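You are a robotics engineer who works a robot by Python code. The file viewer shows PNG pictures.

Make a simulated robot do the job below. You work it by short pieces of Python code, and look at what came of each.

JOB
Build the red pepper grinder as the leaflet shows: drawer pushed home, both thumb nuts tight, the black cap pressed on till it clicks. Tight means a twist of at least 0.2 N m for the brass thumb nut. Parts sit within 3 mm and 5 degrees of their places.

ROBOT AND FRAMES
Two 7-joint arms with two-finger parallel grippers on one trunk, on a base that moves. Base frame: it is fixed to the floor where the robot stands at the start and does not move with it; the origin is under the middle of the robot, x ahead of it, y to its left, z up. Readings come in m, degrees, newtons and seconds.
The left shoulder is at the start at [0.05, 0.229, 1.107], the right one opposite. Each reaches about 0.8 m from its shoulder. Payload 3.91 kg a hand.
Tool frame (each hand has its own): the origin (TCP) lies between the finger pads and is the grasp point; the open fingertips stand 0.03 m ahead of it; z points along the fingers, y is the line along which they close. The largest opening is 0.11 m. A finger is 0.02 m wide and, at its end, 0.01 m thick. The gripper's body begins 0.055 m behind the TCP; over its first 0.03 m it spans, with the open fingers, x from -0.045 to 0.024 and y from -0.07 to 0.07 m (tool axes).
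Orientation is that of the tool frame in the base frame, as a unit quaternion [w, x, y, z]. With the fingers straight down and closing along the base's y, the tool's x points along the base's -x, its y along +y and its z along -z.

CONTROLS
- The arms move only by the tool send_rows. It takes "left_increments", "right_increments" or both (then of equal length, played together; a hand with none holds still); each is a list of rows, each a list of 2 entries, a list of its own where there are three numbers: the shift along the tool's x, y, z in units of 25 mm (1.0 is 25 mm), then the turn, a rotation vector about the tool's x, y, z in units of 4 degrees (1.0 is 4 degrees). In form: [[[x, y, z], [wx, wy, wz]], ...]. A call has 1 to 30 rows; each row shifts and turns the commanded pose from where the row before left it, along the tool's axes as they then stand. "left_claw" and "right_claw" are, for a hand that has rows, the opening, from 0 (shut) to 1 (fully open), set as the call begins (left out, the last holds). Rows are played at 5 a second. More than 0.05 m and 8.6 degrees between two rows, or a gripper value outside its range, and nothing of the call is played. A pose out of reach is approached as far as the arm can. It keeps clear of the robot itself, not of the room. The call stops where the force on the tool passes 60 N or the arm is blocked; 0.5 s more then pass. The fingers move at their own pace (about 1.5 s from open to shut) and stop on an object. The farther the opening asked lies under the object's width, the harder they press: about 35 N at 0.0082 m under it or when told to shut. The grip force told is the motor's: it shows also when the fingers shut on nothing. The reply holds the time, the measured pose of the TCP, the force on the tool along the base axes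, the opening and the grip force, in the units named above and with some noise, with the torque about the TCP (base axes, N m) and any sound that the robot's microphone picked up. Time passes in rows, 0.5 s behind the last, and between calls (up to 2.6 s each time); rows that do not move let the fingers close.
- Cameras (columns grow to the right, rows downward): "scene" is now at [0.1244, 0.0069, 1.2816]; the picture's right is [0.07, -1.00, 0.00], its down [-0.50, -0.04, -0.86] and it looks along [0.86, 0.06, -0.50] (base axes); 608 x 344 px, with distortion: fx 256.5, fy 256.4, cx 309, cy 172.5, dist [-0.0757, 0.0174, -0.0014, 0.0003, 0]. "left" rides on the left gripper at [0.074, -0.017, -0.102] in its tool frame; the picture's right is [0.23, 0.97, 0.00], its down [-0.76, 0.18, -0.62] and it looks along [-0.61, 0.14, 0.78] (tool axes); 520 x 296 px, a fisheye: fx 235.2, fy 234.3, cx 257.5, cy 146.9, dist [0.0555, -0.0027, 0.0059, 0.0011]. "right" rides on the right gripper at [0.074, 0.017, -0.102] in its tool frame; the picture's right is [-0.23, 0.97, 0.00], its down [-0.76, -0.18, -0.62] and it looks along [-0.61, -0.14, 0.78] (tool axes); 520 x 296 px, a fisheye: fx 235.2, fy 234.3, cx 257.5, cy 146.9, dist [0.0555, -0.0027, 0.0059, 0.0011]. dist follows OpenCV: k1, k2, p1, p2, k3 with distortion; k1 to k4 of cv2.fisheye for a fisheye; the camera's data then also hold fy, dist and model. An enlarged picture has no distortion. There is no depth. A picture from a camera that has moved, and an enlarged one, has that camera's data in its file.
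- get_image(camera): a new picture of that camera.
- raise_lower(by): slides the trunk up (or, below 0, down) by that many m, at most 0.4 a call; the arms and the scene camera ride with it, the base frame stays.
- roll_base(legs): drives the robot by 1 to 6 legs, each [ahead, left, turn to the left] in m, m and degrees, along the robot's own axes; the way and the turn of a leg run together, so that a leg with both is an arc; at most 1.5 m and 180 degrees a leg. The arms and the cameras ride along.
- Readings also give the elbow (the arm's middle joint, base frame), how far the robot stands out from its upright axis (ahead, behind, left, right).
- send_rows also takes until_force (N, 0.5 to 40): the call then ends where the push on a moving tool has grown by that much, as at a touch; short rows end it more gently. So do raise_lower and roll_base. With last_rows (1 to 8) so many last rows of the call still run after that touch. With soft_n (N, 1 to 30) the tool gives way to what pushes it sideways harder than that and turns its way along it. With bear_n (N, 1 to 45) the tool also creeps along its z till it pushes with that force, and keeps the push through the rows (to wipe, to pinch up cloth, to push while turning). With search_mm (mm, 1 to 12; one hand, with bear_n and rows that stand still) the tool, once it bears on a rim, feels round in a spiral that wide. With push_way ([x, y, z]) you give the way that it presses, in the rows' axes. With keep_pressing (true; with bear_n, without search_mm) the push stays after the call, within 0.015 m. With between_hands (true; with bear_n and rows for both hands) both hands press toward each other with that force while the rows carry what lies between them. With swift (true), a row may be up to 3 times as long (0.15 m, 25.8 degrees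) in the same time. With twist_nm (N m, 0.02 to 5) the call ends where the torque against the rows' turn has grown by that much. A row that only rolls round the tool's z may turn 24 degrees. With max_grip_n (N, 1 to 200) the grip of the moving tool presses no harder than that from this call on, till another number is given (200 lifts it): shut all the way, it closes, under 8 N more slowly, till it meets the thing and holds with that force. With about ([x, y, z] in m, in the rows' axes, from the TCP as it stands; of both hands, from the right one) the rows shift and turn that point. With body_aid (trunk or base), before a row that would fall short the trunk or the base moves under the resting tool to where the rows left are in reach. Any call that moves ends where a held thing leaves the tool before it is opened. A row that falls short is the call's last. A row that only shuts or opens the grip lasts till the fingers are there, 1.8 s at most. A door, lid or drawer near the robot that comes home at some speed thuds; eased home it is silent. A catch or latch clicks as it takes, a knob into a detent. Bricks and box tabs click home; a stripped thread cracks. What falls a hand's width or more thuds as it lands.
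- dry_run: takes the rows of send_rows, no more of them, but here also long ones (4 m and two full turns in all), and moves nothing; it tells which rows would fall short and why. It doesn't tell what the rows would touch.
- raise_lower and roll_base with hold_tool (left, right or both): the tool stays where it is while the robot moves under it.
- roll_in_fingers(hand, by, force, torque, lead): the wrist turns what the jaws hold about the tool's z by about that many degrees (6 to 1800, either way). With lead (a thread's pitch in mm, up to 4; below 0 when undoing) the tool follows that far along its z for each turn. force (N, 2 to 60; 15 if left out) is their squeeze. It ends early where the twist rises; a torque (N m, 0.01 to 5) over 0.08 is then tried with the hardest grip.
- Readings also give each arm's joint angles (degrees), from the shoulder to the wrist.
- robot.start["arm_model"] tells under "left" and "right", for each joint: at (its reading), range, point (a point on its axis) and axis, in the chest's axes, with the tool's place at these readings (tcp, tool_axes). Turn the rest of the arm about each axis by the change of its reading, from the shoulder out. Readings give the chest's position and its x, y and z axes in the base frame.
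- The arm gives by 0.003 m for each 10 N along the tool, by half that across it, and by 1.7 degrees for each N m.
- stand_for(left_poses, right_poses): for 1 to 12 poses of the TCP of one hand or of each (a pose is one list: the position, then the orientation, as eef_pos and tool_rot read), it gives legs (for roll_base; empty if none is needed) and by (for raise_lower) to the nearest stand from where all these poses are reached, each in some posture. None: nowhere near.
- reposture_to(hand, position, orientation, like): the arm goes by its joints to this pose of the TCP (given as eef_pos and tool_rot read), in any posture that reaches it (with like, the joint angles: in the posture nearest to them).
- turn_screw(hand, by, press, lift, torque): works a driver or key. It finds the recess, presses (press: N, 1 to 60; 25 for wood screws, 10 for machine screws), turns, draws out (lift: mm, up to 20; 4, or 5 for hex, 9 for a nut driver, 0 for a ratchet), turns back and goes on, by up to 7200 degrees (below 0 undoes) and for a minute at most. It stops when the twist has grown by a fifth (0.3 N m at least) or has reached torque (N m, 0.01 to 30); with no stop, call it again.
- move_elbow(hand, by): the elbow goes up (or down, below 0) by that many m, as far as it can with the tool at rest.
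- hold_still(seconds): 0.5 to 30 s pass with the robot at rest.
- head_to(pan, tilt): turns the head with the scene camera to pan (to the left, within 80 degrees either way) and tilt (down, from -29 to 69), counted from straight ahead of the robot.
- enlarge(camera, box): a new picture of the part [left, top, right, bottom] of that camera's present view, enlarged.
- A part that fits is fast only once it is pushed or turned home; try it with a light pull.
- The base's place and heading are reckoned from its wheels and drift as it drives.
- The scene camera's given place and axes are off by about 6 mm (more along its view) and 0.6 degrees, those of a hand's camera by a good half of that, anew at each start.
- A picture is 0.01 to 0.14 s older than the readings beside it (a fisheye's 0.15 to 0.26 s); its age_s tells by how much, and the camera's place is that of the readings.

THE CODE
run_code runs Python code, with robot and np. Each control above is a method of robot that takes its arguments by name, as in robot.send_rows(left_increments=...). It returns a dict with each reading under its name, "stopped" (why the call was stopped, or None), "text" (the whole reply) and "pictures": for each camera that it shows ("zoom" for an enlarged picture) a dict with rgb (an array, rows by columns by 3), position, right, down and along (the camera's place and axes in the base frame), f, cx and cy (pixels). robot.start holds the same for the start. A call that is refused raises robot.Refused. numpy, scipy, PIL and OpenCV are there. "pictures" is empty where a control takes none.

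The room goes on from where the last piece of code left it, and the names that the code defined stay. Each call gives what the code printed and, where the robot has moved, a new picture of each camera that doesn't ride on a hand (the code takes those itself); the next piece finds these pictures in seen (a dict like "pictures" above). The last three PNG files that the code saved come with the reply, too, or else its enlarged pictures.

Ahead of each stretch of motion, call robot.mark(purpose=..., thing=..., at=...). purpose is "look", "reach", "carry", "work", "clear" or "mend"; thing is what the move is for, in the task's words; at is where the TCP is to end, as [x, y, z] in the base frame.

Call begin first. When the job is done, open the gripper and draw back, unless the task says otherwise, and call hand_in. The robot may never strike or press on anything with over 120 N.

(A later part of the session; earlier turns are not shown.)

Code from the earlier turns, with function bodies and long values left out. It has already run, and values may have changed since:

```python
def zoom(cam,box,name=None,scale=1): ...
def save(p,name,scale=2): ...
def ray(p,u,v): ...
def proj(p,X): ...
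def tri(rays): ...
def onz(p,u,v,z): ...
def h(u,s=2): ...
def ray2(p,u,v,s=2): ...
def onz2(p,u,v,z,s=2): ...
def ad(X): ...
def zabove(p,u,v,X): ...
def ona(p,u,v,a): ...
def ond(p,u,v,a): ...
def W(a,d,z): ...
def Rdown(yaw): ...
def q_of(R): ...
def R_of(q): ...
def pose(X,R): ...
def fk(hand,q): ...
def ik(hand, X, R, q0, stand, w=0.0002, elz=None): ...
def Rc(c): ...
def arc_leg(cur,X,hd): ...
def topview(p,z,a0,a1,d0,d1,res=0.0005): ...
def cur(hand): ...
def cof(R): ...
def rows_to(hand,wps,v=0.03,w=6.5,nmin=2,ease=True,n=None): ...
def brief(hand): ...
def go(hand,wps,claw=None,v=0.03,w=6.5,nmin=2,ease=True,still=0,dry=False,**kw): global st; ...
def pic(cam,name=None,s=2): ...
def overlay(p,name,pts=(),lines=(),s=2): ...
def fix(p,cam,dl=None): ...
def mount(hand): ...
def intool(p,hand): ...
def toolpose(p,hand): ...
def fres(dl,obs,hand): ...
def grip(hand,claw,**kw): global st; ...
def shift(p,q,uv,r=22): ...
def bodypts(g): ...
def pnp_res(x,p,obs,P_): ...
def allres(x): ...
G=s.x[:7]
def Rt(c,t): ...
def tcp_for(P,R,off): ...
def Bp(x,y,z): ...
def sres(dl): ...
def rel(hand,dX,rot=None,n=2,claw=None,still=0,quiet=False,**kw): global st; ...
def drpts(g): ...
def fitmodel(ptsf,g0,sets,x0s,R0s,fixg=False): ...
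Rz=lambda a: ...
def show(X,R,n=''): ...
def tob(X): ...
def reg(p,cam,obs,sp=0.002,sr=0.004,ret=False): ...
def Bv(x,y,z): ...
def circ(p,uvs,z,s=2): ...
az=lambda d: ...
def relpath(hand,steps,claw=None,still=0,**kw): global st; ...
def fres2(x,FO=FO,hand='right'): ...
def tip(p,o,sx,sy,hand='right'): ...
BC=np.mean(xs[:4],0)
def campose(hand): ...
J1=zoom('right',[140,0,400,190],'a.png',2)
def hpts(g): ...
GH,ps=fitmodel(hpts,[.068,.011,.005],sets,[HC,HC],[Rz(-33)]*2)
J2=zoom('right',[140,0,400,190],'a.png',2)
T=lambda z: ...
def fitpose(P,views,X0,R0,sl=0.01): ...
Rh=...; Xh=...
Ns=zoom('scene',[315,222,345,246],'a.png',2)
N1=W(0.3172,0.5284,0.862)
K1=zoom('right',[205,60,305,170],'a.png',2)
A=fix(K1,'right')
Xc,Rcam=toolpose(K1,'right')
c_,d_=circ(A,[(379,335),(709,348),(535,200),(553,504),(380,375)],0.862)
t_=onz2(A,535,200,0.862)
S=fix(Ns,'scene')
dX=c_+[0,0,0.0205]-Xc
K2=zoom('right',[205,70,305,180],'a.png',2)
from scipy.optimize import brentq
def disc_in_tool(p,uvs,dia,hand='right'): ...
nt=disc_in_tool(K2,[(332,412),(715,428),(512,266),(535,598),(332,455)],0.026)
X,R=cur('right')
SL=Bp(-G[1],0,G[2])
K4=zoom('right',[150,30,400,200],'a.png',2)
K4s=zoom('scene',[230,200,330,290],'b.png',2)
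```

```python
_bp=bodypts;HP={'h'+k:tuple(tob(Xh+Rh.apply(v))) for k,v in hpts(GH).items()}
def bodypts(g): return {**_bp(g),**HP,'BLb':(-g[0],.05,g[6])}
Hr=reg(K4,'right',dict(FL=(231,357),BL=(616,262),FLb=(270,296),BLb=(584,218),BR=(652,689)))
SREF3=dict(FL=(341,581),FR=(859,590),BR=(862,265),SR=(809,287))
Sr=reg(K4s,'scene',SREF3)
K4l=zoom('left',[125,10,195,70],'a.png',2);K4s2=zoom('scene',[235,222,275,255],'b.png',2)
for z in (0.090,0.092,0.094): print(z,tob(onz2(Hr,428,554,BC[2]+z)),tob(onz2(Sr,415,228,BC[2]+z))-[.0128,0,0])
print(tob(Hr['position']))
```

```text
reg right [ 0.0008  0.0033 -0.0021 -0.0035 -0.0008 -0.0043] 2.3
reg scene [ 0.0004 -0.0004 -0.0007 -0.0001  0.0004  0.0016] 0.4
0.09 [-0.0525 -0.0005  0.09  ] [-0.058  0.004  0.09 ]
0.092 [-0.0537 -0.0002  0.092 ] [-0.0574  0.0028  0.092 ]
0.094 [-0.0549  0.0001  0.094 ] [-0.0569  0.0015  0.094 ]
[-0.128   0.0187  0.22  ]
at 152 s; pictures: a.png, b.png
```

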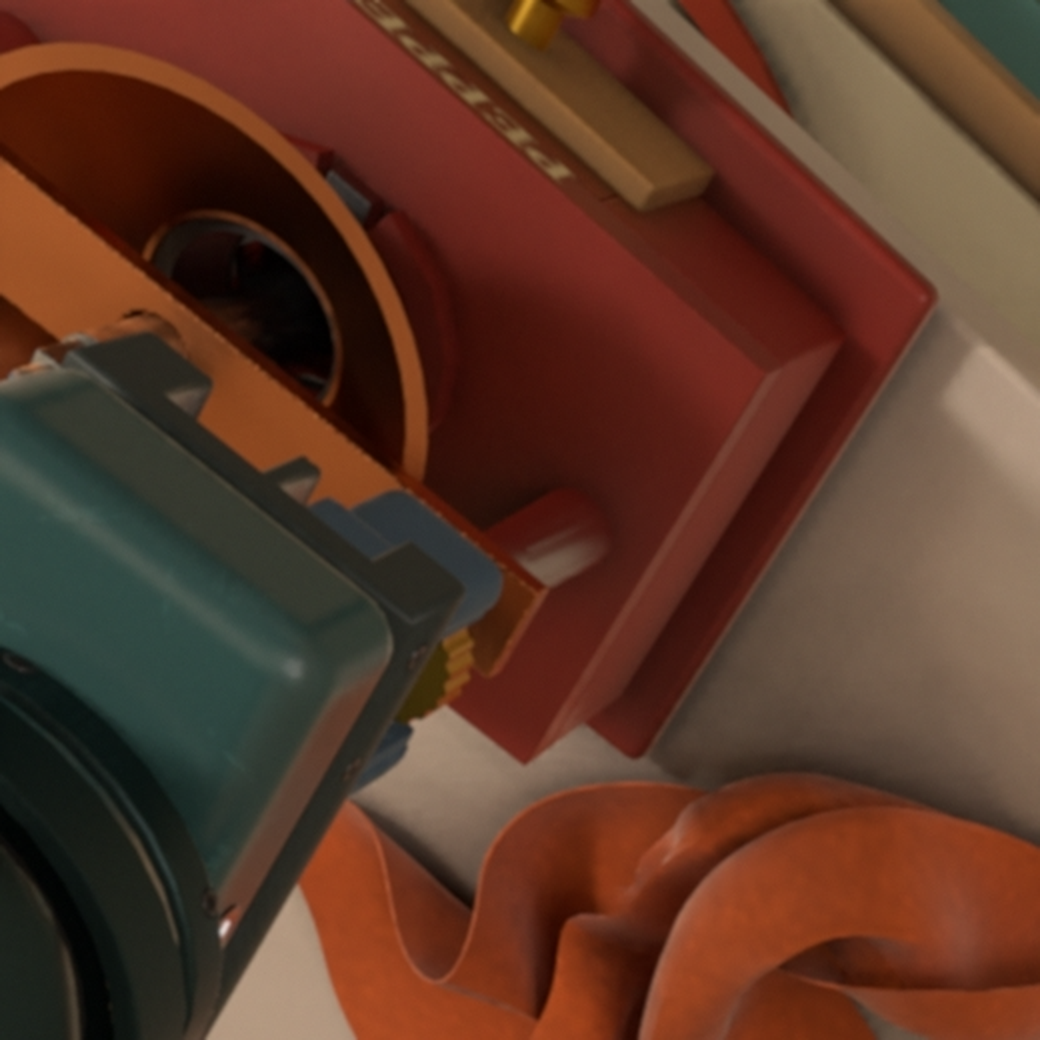

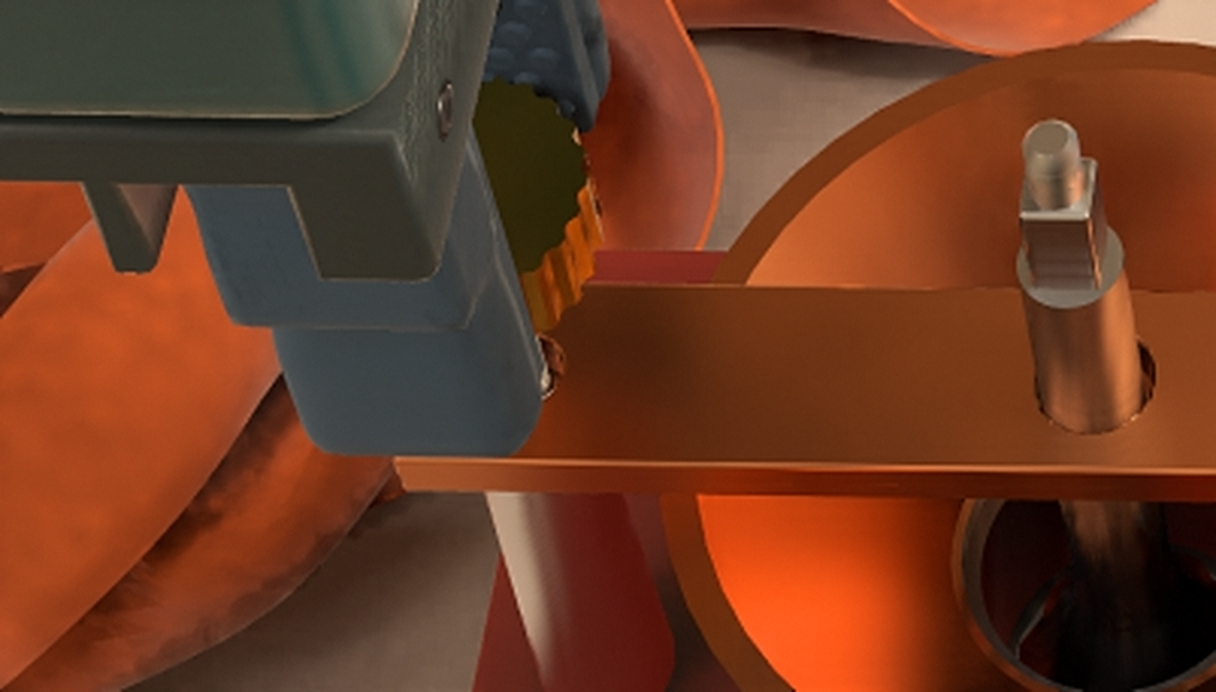

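```python
dS=reg(K4s,'scene',SREF3,ret=True);S=fix(K4s2,'scene',dS)
Hr=reg(K4,'right',dict(FL=(231,357),BL=(616,262),FLb=(270,296),BLb=(584,218),BR=(652,689),hFL=(374,424),hBL=(470,403)))
for z in (0.092,0.094,0.096,0.098):
    c_=onz2(Hr,428,554,BC[2]+z);print(z,tob(c_),np.array([np.linalg.norm(onz2(S,*uv,BC[2]+z)-c_) for uv in [(497,79),(555,100),(587,170),(566,240),(530,272)]]))
print(tob(onz2(S,1050,142,BC[2]+.1016)),tob(onz2(S,395,458,BC[2]+.058)),HP['hFL'])
```

```text
reg scene [ 0.0004 -0.0004 -0.0007 -0.0001  0.0004  0.0016] 0.4
reg right [ 0.0006  0.0022 -0.0022 -0.0071 -0.0004 -0.0039] 2.5
0.092 [-0.0543 -0.0002  0.092 ] [0.0128 0.0118 0.0103 0.0103 0.0103]
0.094 [-0.0555  0.0001  0.094 ] [0.0112 0.0114 0.0116 0.0125 0.0126]
0.096 [-0.0566  0.0004  0.096 ] [0.01   0.0115 0.0133 0.0148 0.0149]
0.098 [-0.0578  0.0007  0.098 ] [0.0093 0.0121 0.0151 0.017  0.0171]
[0.0004 0.0004 0.1016] [-0.0667 -0.0084  0.058 ] (np.float64(-0.06683397025801134), np.float64(-0.008872496941390978), np.float64(0.05836670226153506))
at 152 s; pictures: none, as the robot has not moved
```

```python
z0=cur('right')[0][2]
relpath('right',[(Bv(-0.0007,0,-0.004),2),(Bv(0,0,-0.018),12)],until_force=4)
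print(cur('right')[0][2]-z0, 'nut top',0.0935+cur('right')[0][2]-z0)
K5=zoom('right',[150,30,400,200],'a.png',2);K5s=zoom('scene',[235,222,275,255],'b.png',2)
```

```text
t=154.5 right ad=[0.1463 0.4505 1.0061] c=136.82 zax=[ 0.0007 -0.0019 -1.    ] F=[ 3.2 -0.6  1.5] T=[ 0.   -0.04  0.04] open=0.0239 g=35.2
  q [94.8, 26.2, -109.2, 109.3, -91.4, 72.5, 23.4] elbow [0.4185 0.5369 1.2888] chest [0.2579, -0.1277, 1.2687]
   ["stopped in row 12 (right hand): the force on the tool changed by as much as was asked; the commanded pose now lies on the row's line, as far along as the tool got"]
-0.015300000000000091 nut top 0.07819999999999983
at 155 s; pictures: scene, a.png, b.png
```

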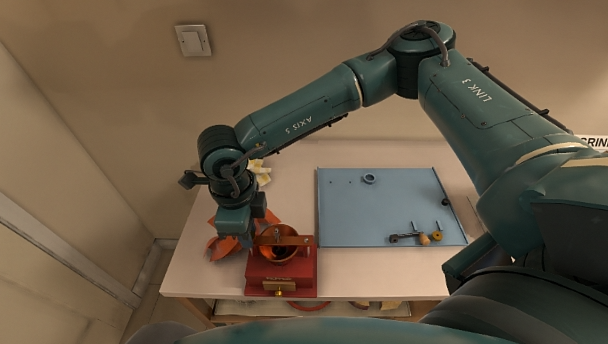

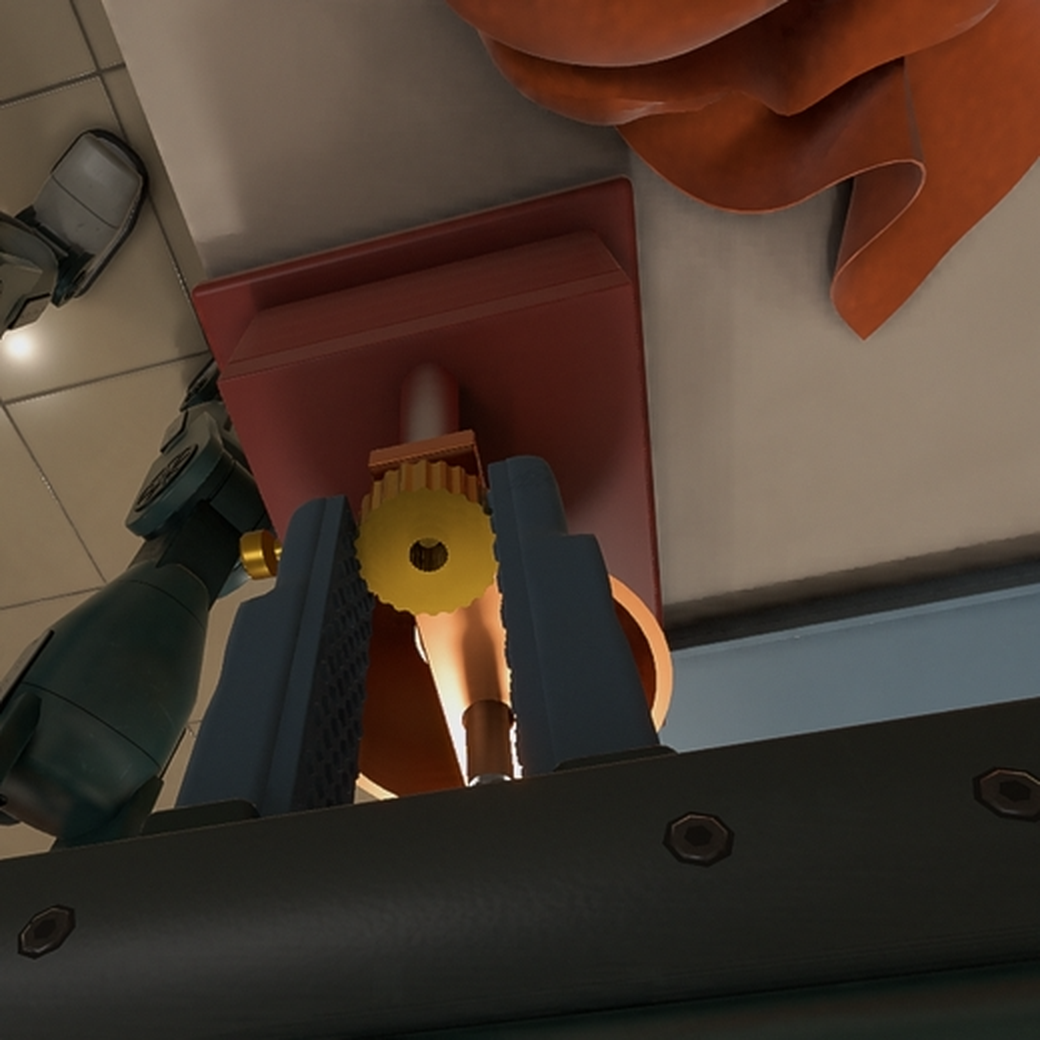

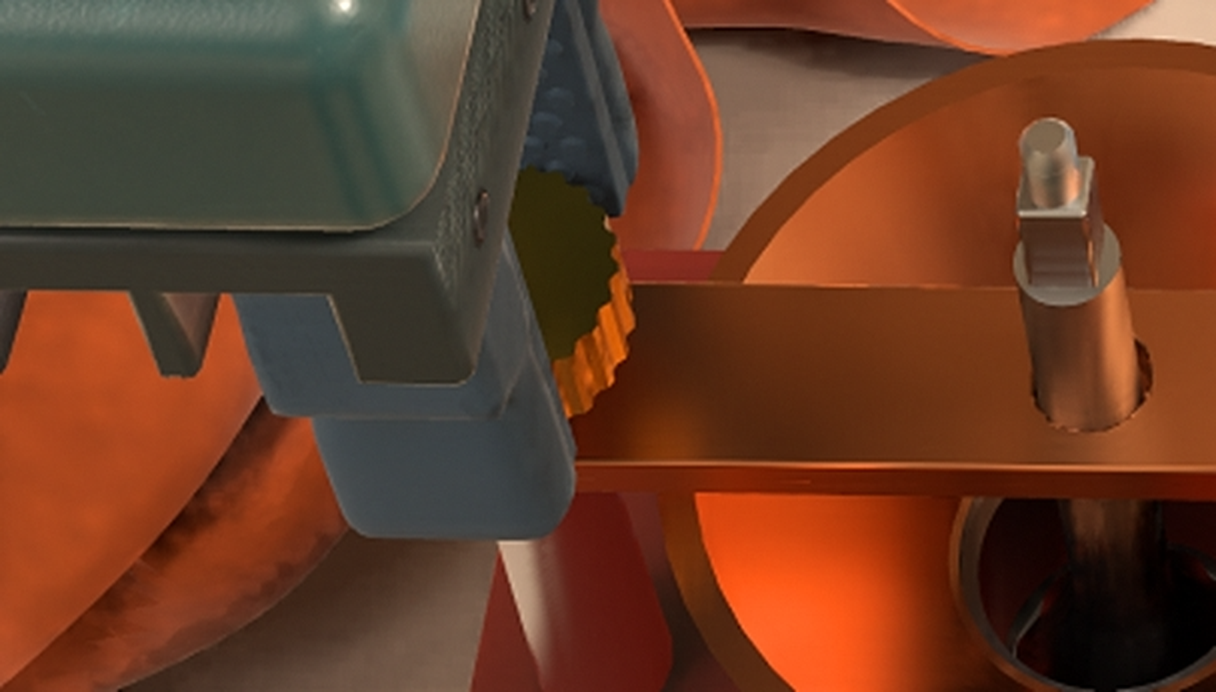

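```python
robot.mark(purpose='work',thing='brass thumb nut',at=(cur('right')[0]+[0,0,-0.006]).tolist())
zN=cur('right')[0][2]
st=robot.roll_in_fingers(hand='right',by=720,force=15,torque=0.3,lead=1.0);brief('right')
K6=zoom('right',[150,30,400,200],'a.png',2);K6s=zoom('scene',[235,222,275,255],'b.png',2)
```

```text
t=184.3 right ad=[0.1458 0.4501 1.0041] c=136.46 zax=[-0.0063 -0.0001 -1.    ] F=[ 0.2 -0.4 -0.5] T=[ 0.   -0.04  0.  ] open=0.0381 g=0.0
  q [78.1, 29.0, -90.6, 109.5, -102.0, 87.2, 22.0] elbow [0.4369 0.534  1.2108] chest [0.2564, -0.1267, 1.2692]
   ['fingers rolled: 720.0', 'strokes: 6']
at 184 s; pictures: scene, a.png, b.png
```

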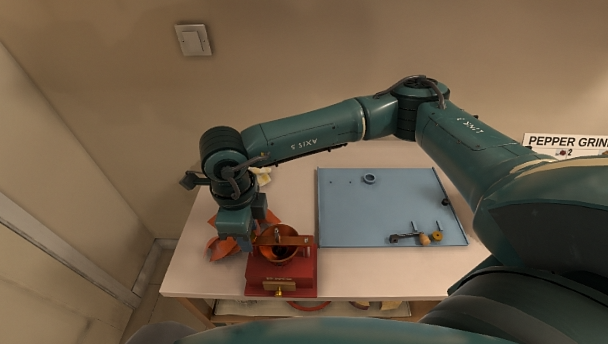

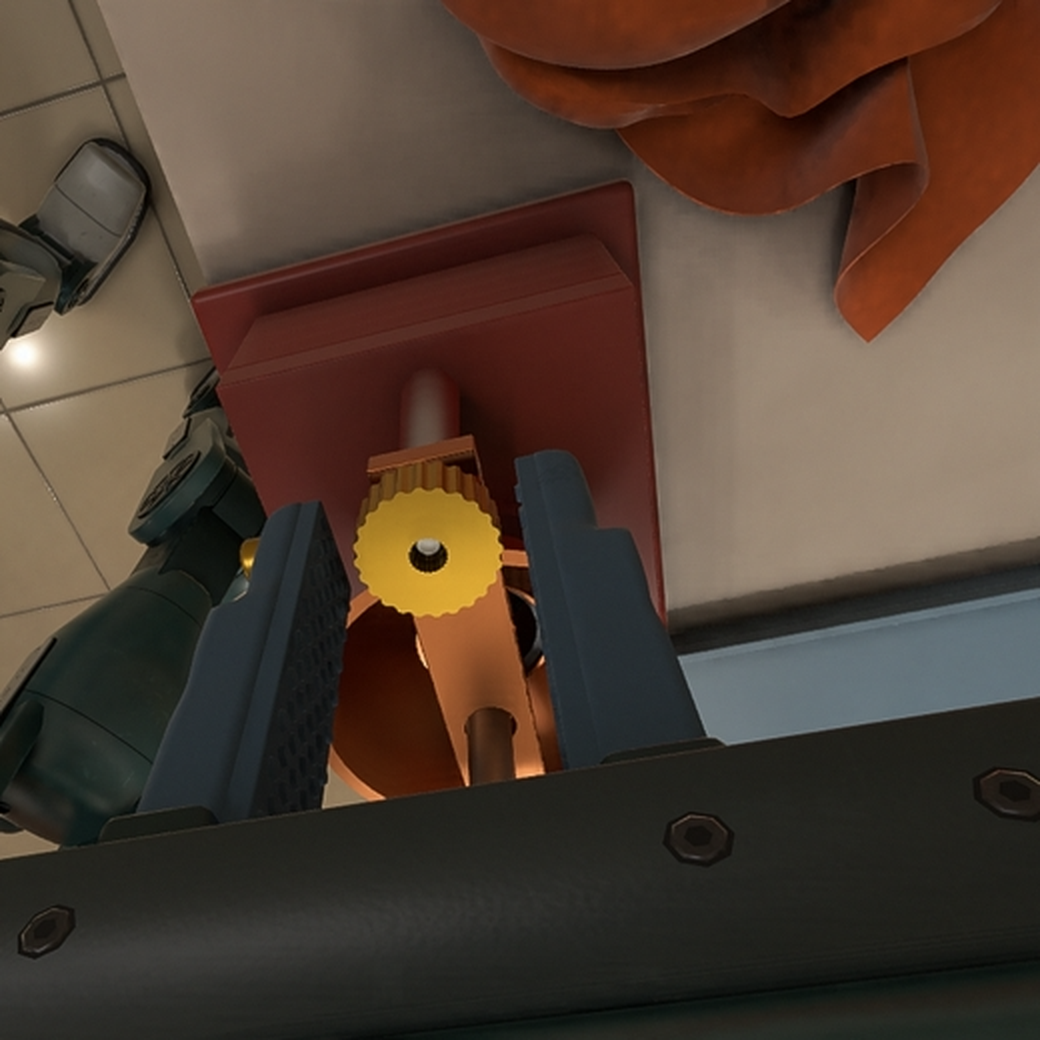

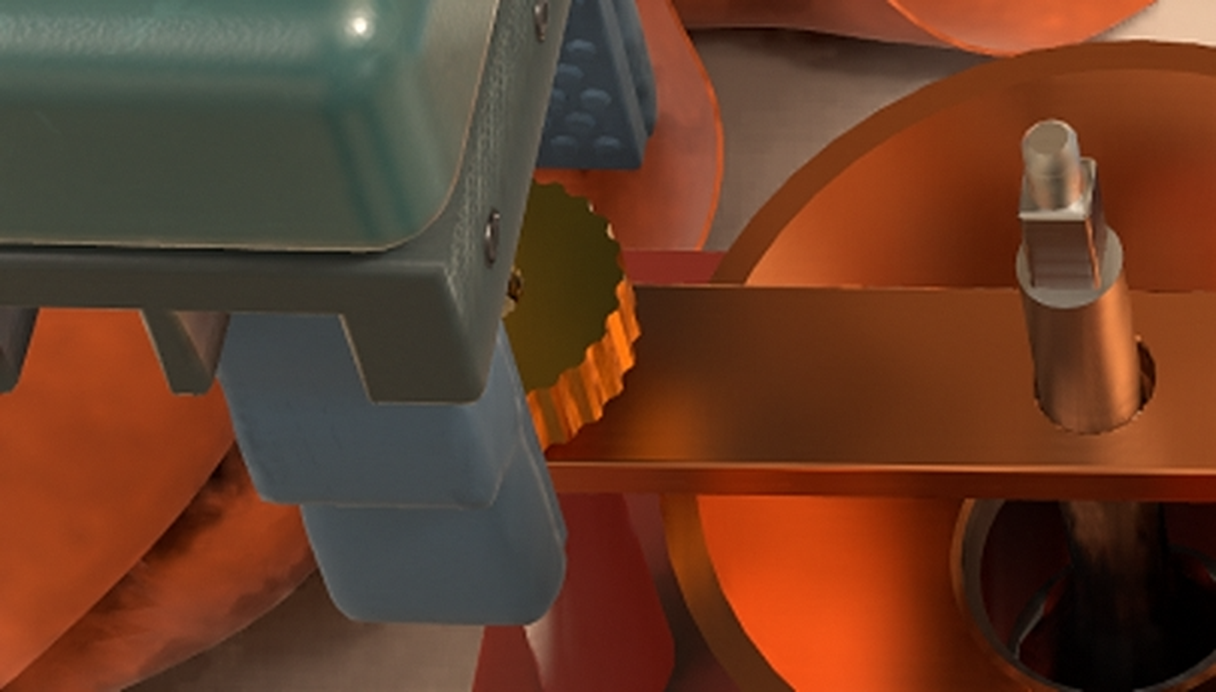

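```python
st=robot.roll_in_fingers(hand='right',by=1800,force=15,torque=0.3,lead=1.0);brief('right');print(cur('right')[0][2]-zN)
K6=zoom('right',[150,30,400,200],'a.png',2);K6s=zoom('scene',[235,222,275,255],'b.png',2)
```

```text
t=226.2 right ad=[0.147  0.4504 0.9999] c=163.67 zax=[-0.0017 -0.0083 -1.    ] F=[ 0.2 -0.1 -0.8] T=[-0.   -0.04 -0.02] open=0.0376 g=0.1
  q [72.9, 28.7, -85.2, 109.0, -104.9, 91.2, -6.7] elbow [0.4365 0.5291 1.1874] chest [0.2564, -0.1267, 1.2692]
   ['fingers rolled: 749.0', 'strokes: 8', 'stopped: the twist at the wrist rose to the torque asked for']
-0.006199999999999983
at 226 s; pictures: scene, a.png, b.png
```

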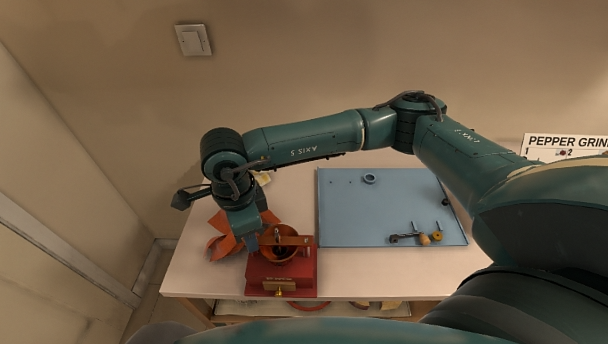

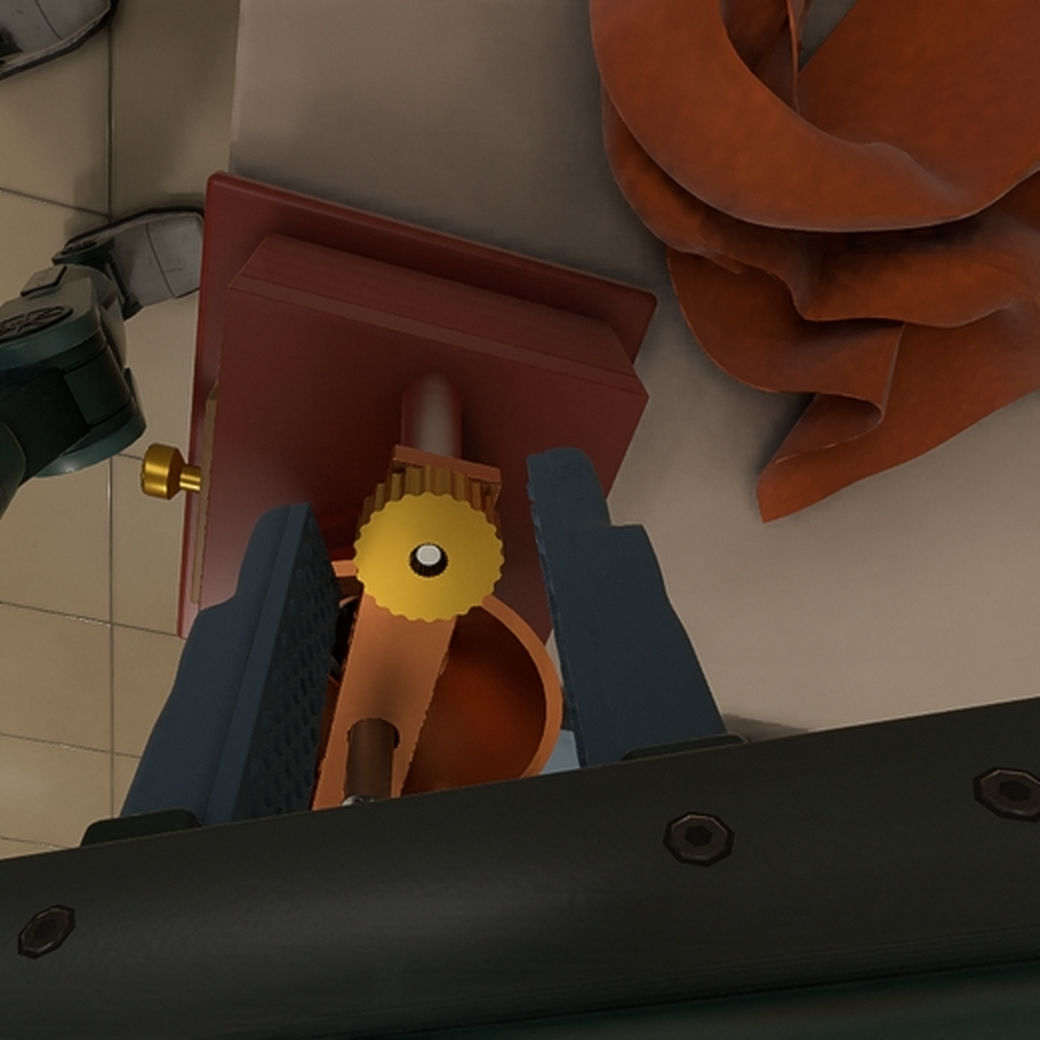

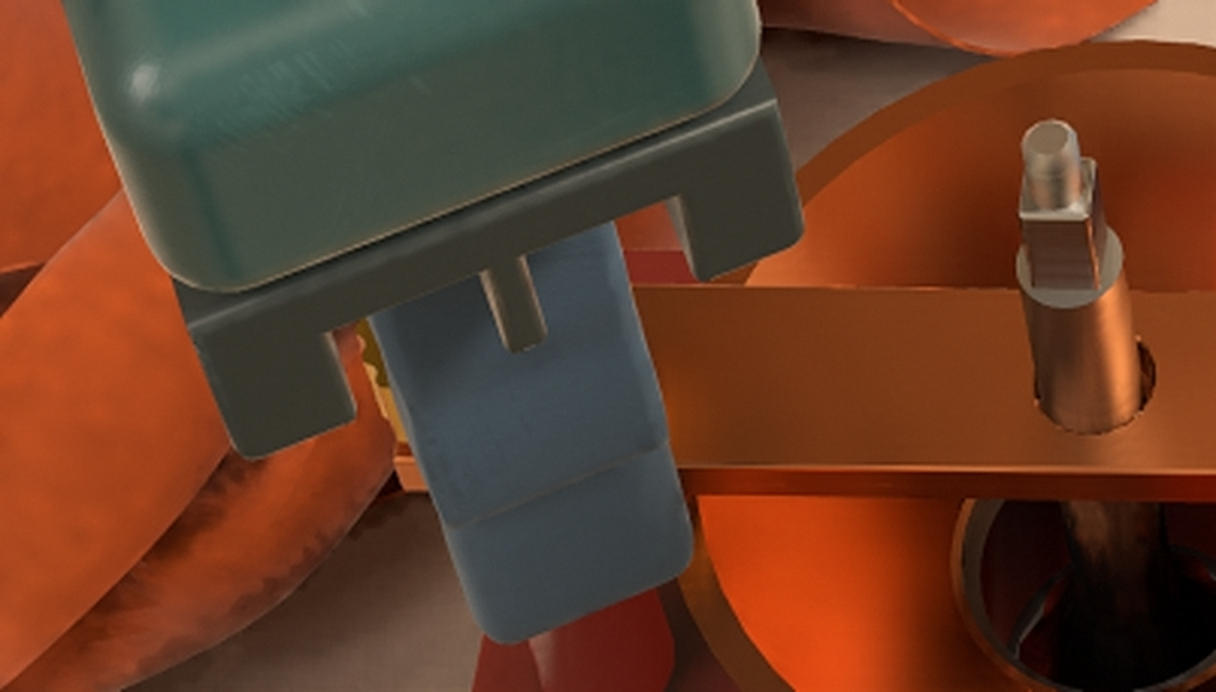

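```python
Ns2=zoom('scene',[380,212,455,255],'c.png',2)
A=fix(J2,'right')
print('nut2',ad(onz2(A,47,794,0.862)),ad(onz2(fix(J1,'right'),98,706,0.862)),'bar2',ad(onz2(A,148,818,0.855)),ad(onz2(A,154,837,0.855)),'knob',ad(onz2(fix(J1,'right'),15,642,0.861)),'arm end',ad(onz2(A,37,690,0.862)))
X,R=cur('right')
robot.mark(purpose='clear',thing='brass thumb nut',at=(X+[0,0,0.06]).tolist())
N2=onz2(A,47,794,0.862)
robot.mark(purpose='reach',thing='second brass thumb nut',at=(N2+[0,0,0.0205]).tolist())
go('right',[(X+[0,0,0.03],R),(X+W(0.02,0.02,0.065),R),(W(0.42,0.53,1.03),Rc(150)),(N2+[0,0,0.10],Rc(148)),(N2+[0,0,0.052],Rc(148))],claw=0.36,still=1)
K7=zoom('right',[170,30,350,180],'a.png',2);B8s=zoom('scene',[235,215,325,285],'b.png',2)
```

```text
nut2 [0.5881 0.5167 0.862 ] [0.5875 0.5177 0.862 ] bar2 [0.6059 0.5365 0.855 ] [0.6138 0.5355 0.855 ] knob [0.5636 0.5015 0.861 ] arm end [0.5545 0.529  0.862 ]
t=230.8 right ad=[0.5886 0.515  0.915 ] c=148.06 zax=[ 0.0045 -0.0001 -1.    ] F=[ 0.1 -0.2 -0.2] T=[0.02 0.01 0.  ] open=0.0406 g=0.0
  q [58.1, 102.6, -98.5, 116.1, -103.1, 51.9, -52.8] elbow [0.7414 0.3408 1.2962] chest [0.2576, -0.1264, 1.2711]
at 231 s; pictures: scene, c.png, a.png, b.png
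```

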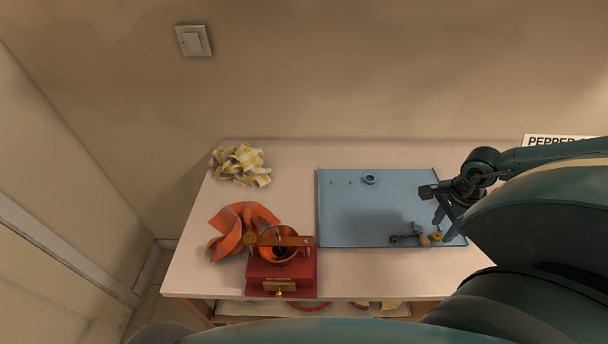

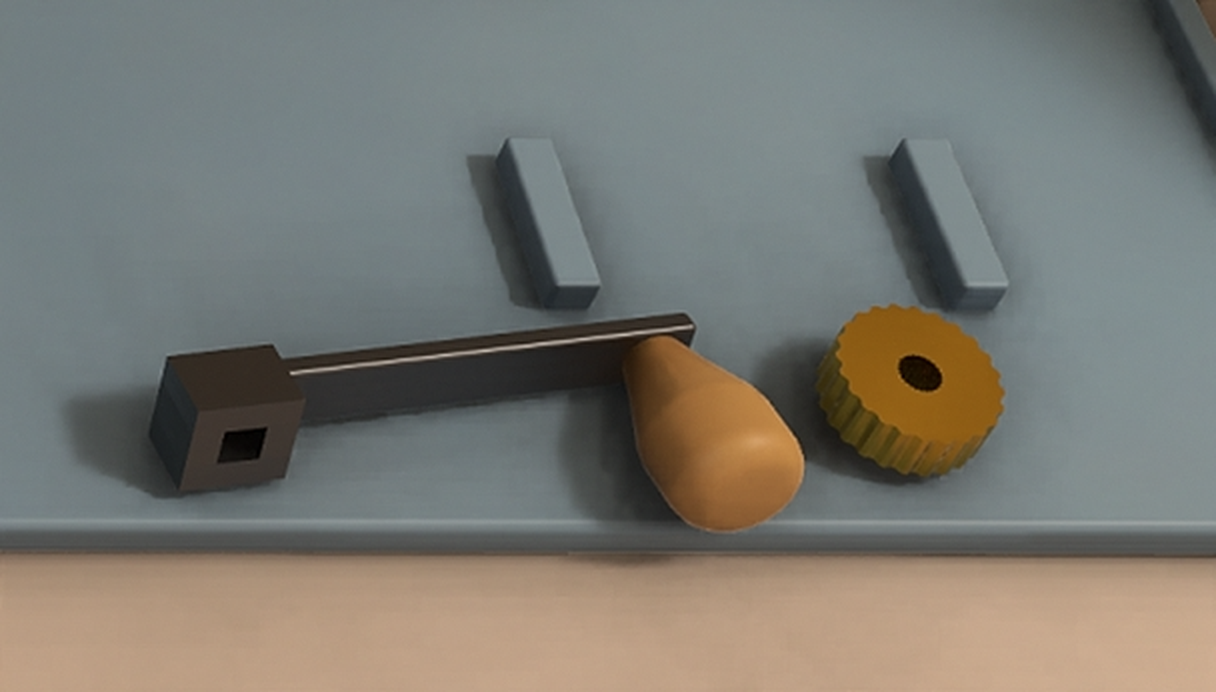

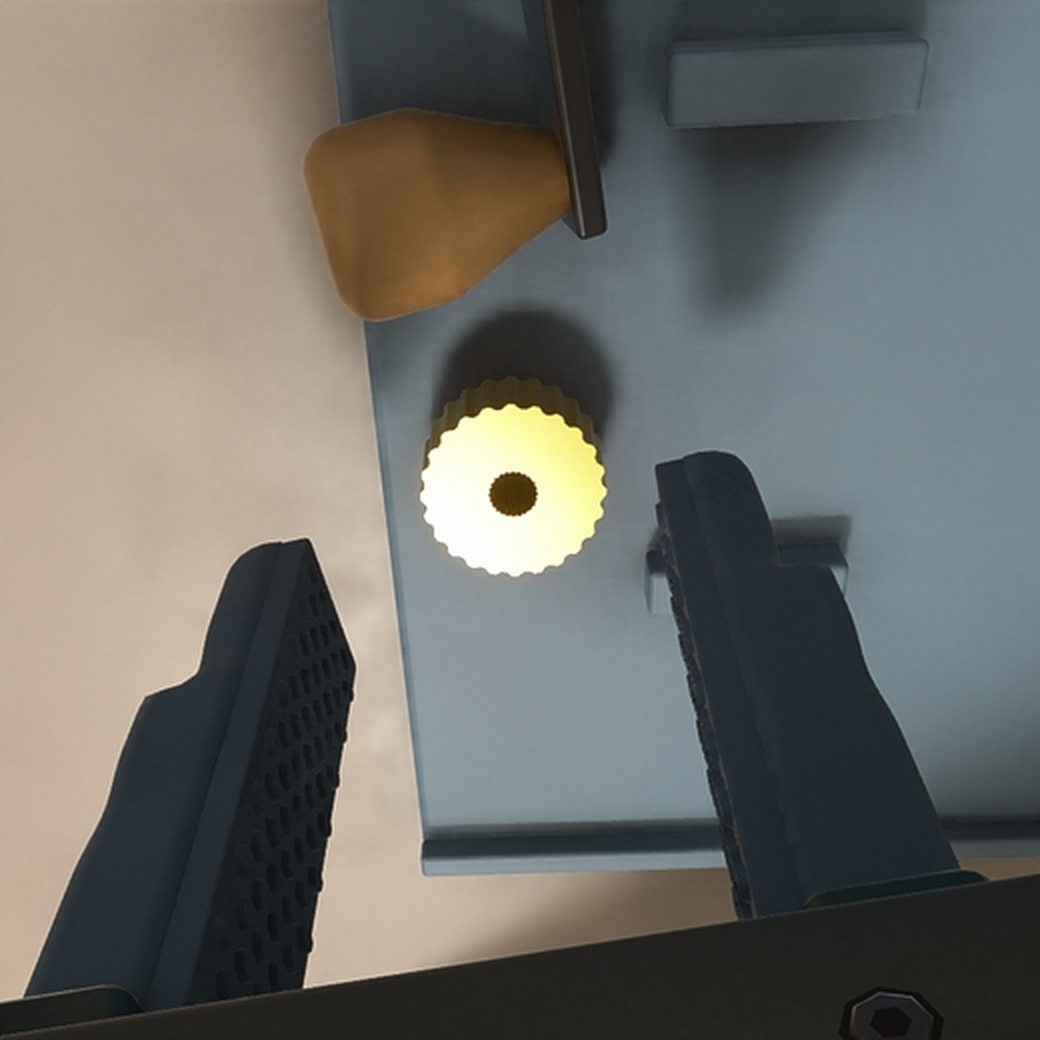

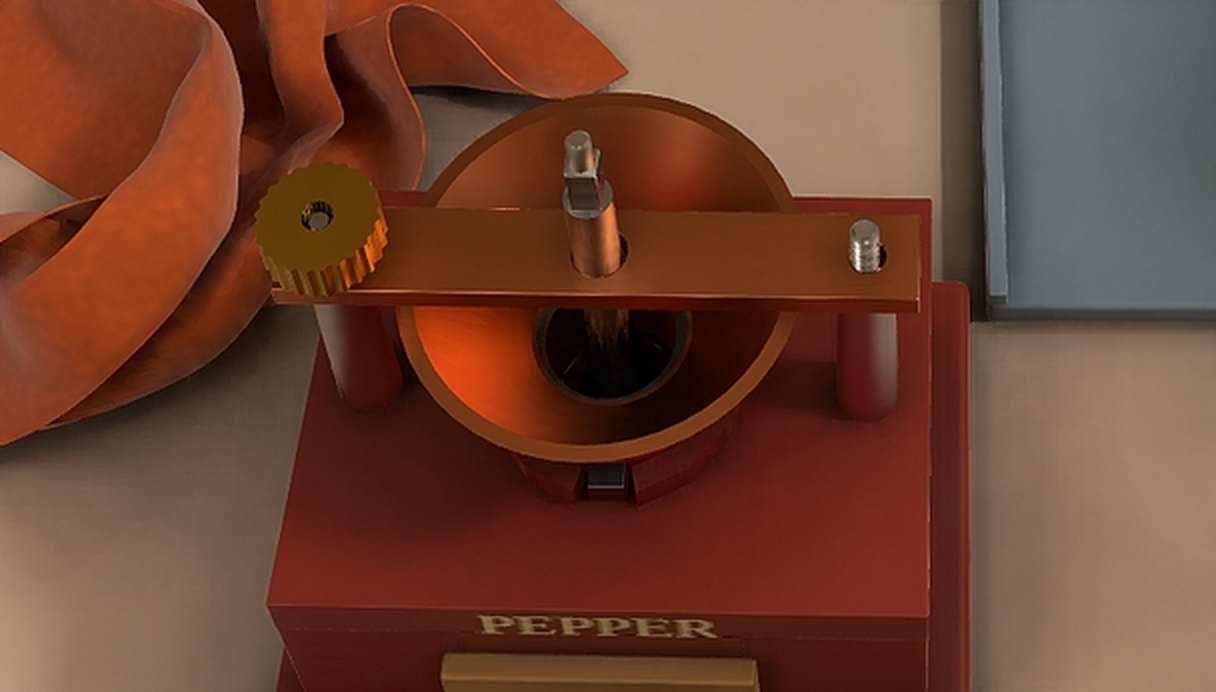

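```python
A=fix(K7,'right');S=fix(Ns2,'scene')
n2,e=tri([ray2(A,514,494),ray2(S,920,373)]);print('nut2',ad(n2),e)
b1,e=tri([ray2(A,668,128),ray2(S,600,285)]);print('bar',ad(b1),e,ad(zabove(S,590,307,b1)))
Sr=reg(B8s,'scene',dict(FL=(266,605),FR=(928,617),BR=(932,199),SR=(864,228),SL=(318,221)))
print('nut1 top',tob(zabove(Sr,318,214,Bp(-G[1],0,0))))
Xc,Rcam=toolpose(K7,'right');c_,d_=circ(A,[(420,487),(607,490),(512,404),(515,576)],0.862);print(ad(c_),d_)
dX=c_+[0,0,0.0203]-Xc;print(ad(dX))
relpath('right',[(dX*[1,1,.4],2),(dX*[0,0,.6],3)],still=2)
K8=zoom('right',[205,70,305,180],'a.png',2)
```

```text
nut2 [0.5908 0.519  0.8588] [0.2, 0.2]
bar [0.5469 0.5405 0.8519] [0.24, 0.24] [0.5473 0.5402 0.8454]
reg scene [ 0.0004 -0.0005 -0.0007 -0.0005  0.0005  0.0023] 0.8
nut1 top [-0.056   0.0002  0.0731]
[0.5895 0.5189 0.862 ] 0.026076613523572607
[ 0.0014  0.0021 -0.0338]
t=232.3 right ad=[0.5899 0.5173 0.8808] c=148.06 zax=[ 0.0045 -0.0001 -1.    ] F=[-0.1 -0.1  0. ] T=[ 0.02  0.01 -0.02] open=0.0406 g=0.1
  q [55.6, 97.9, -101.2, 111.6, -105.2, 46.7, -51.1] elbow [0.7348 0.3641 1.2795] chest [0.2576, -0.1265, 1.2711]
at 232 s; pictures: scene, a.png
```

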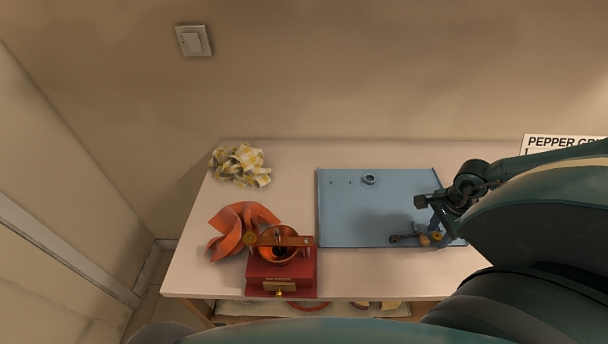

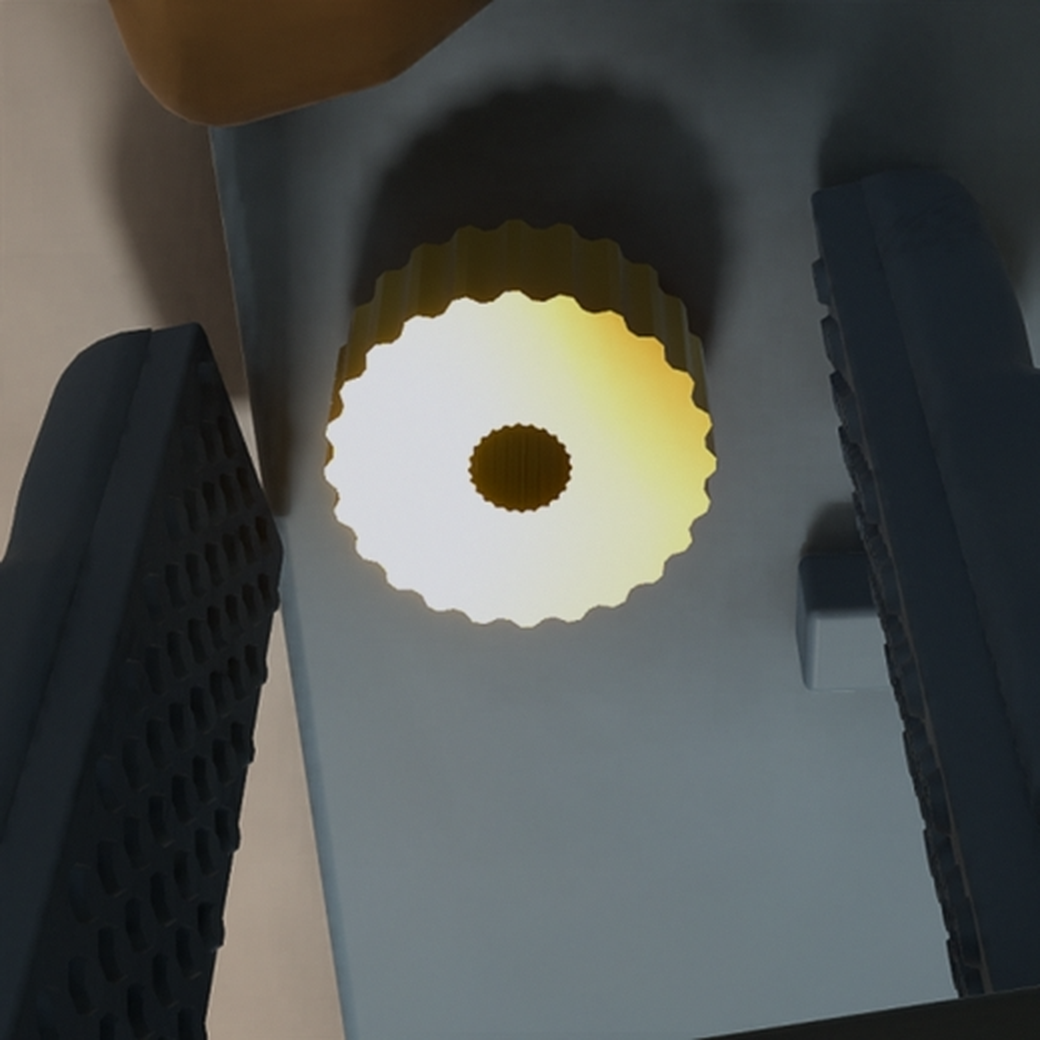

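```python
nt2=disc_in_tool(K8,[(325,471),(717,462),(514,291),(527,628),(326,428)],0.026);print(nt2,nt)
if abs(nt2[0]+0.0005)>0.0009 or abs(nt2[1])>0.0015:
    rel('right',cur('right')[1].apply([nt2[0]+0.0005,nt2[1],0]),n=1)
grip('right',0)
X,R=cur('right');SR=Bp(G[1],0,G[2])
robot.mark(purpose='carry',thing='second brass thumb nut',at=(SR+[0,0,0.026]).tolist())
go('right',[(X+W(0,0,0.045),R),(W(0.42,0.48,1.02),Rc(141)),(SR+W(0.02,0.003,0.062),Rc(136.8)),(SR+[0,0,0.052],Rc(136.8)),(SR+[0,0,0.039],Rc(136.8))],v=0.028,still=2)
K9=zoom('right',[150,0,400,190],'a.png',2);K9s=zoom('scene',[235,215,325,285],'b.png',2);K9l=zoom('left',[100,0,190,70],'c.png',2)
```

```text
[-0.0003 -0.0008  0.0195] [-0.0005 -0.0007  0.0234]
t=233.1 right ad=[0.59   0.5172 0.8808] c=148.06 zax=[ 0.0053 -0.0019 -1.    ] F=[-0.5 -0.   0.4] T=[0.   0.   0.01] open=0.0228 g=34.9
  q [55.6, 98.0, -101.2, 111.6, -105.2, 46.7, -51.1] elbow [0.7348 0.3641 1.2795] chest [0.2576, -0.1264, 1.2711]
t=237.2 right ad=[0.2598 0.4491 1.0199] c=136.57 zax=[-0.007   0.0017 -1.    ] F=[-0.3  0.7 -0.9] T=[-0.02 -0.02  0.02] open=0.0228 g=35.0
  q [71.7, 50.6, -82.4, 129.4, -103.3, 91.7, 18.8] elbow [0.5543 0.5139 1.203 ] chest [0.2573, -0.1275, 1.2668]
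at 237 s; pictures: scene, a.png, b.png, c.png
```

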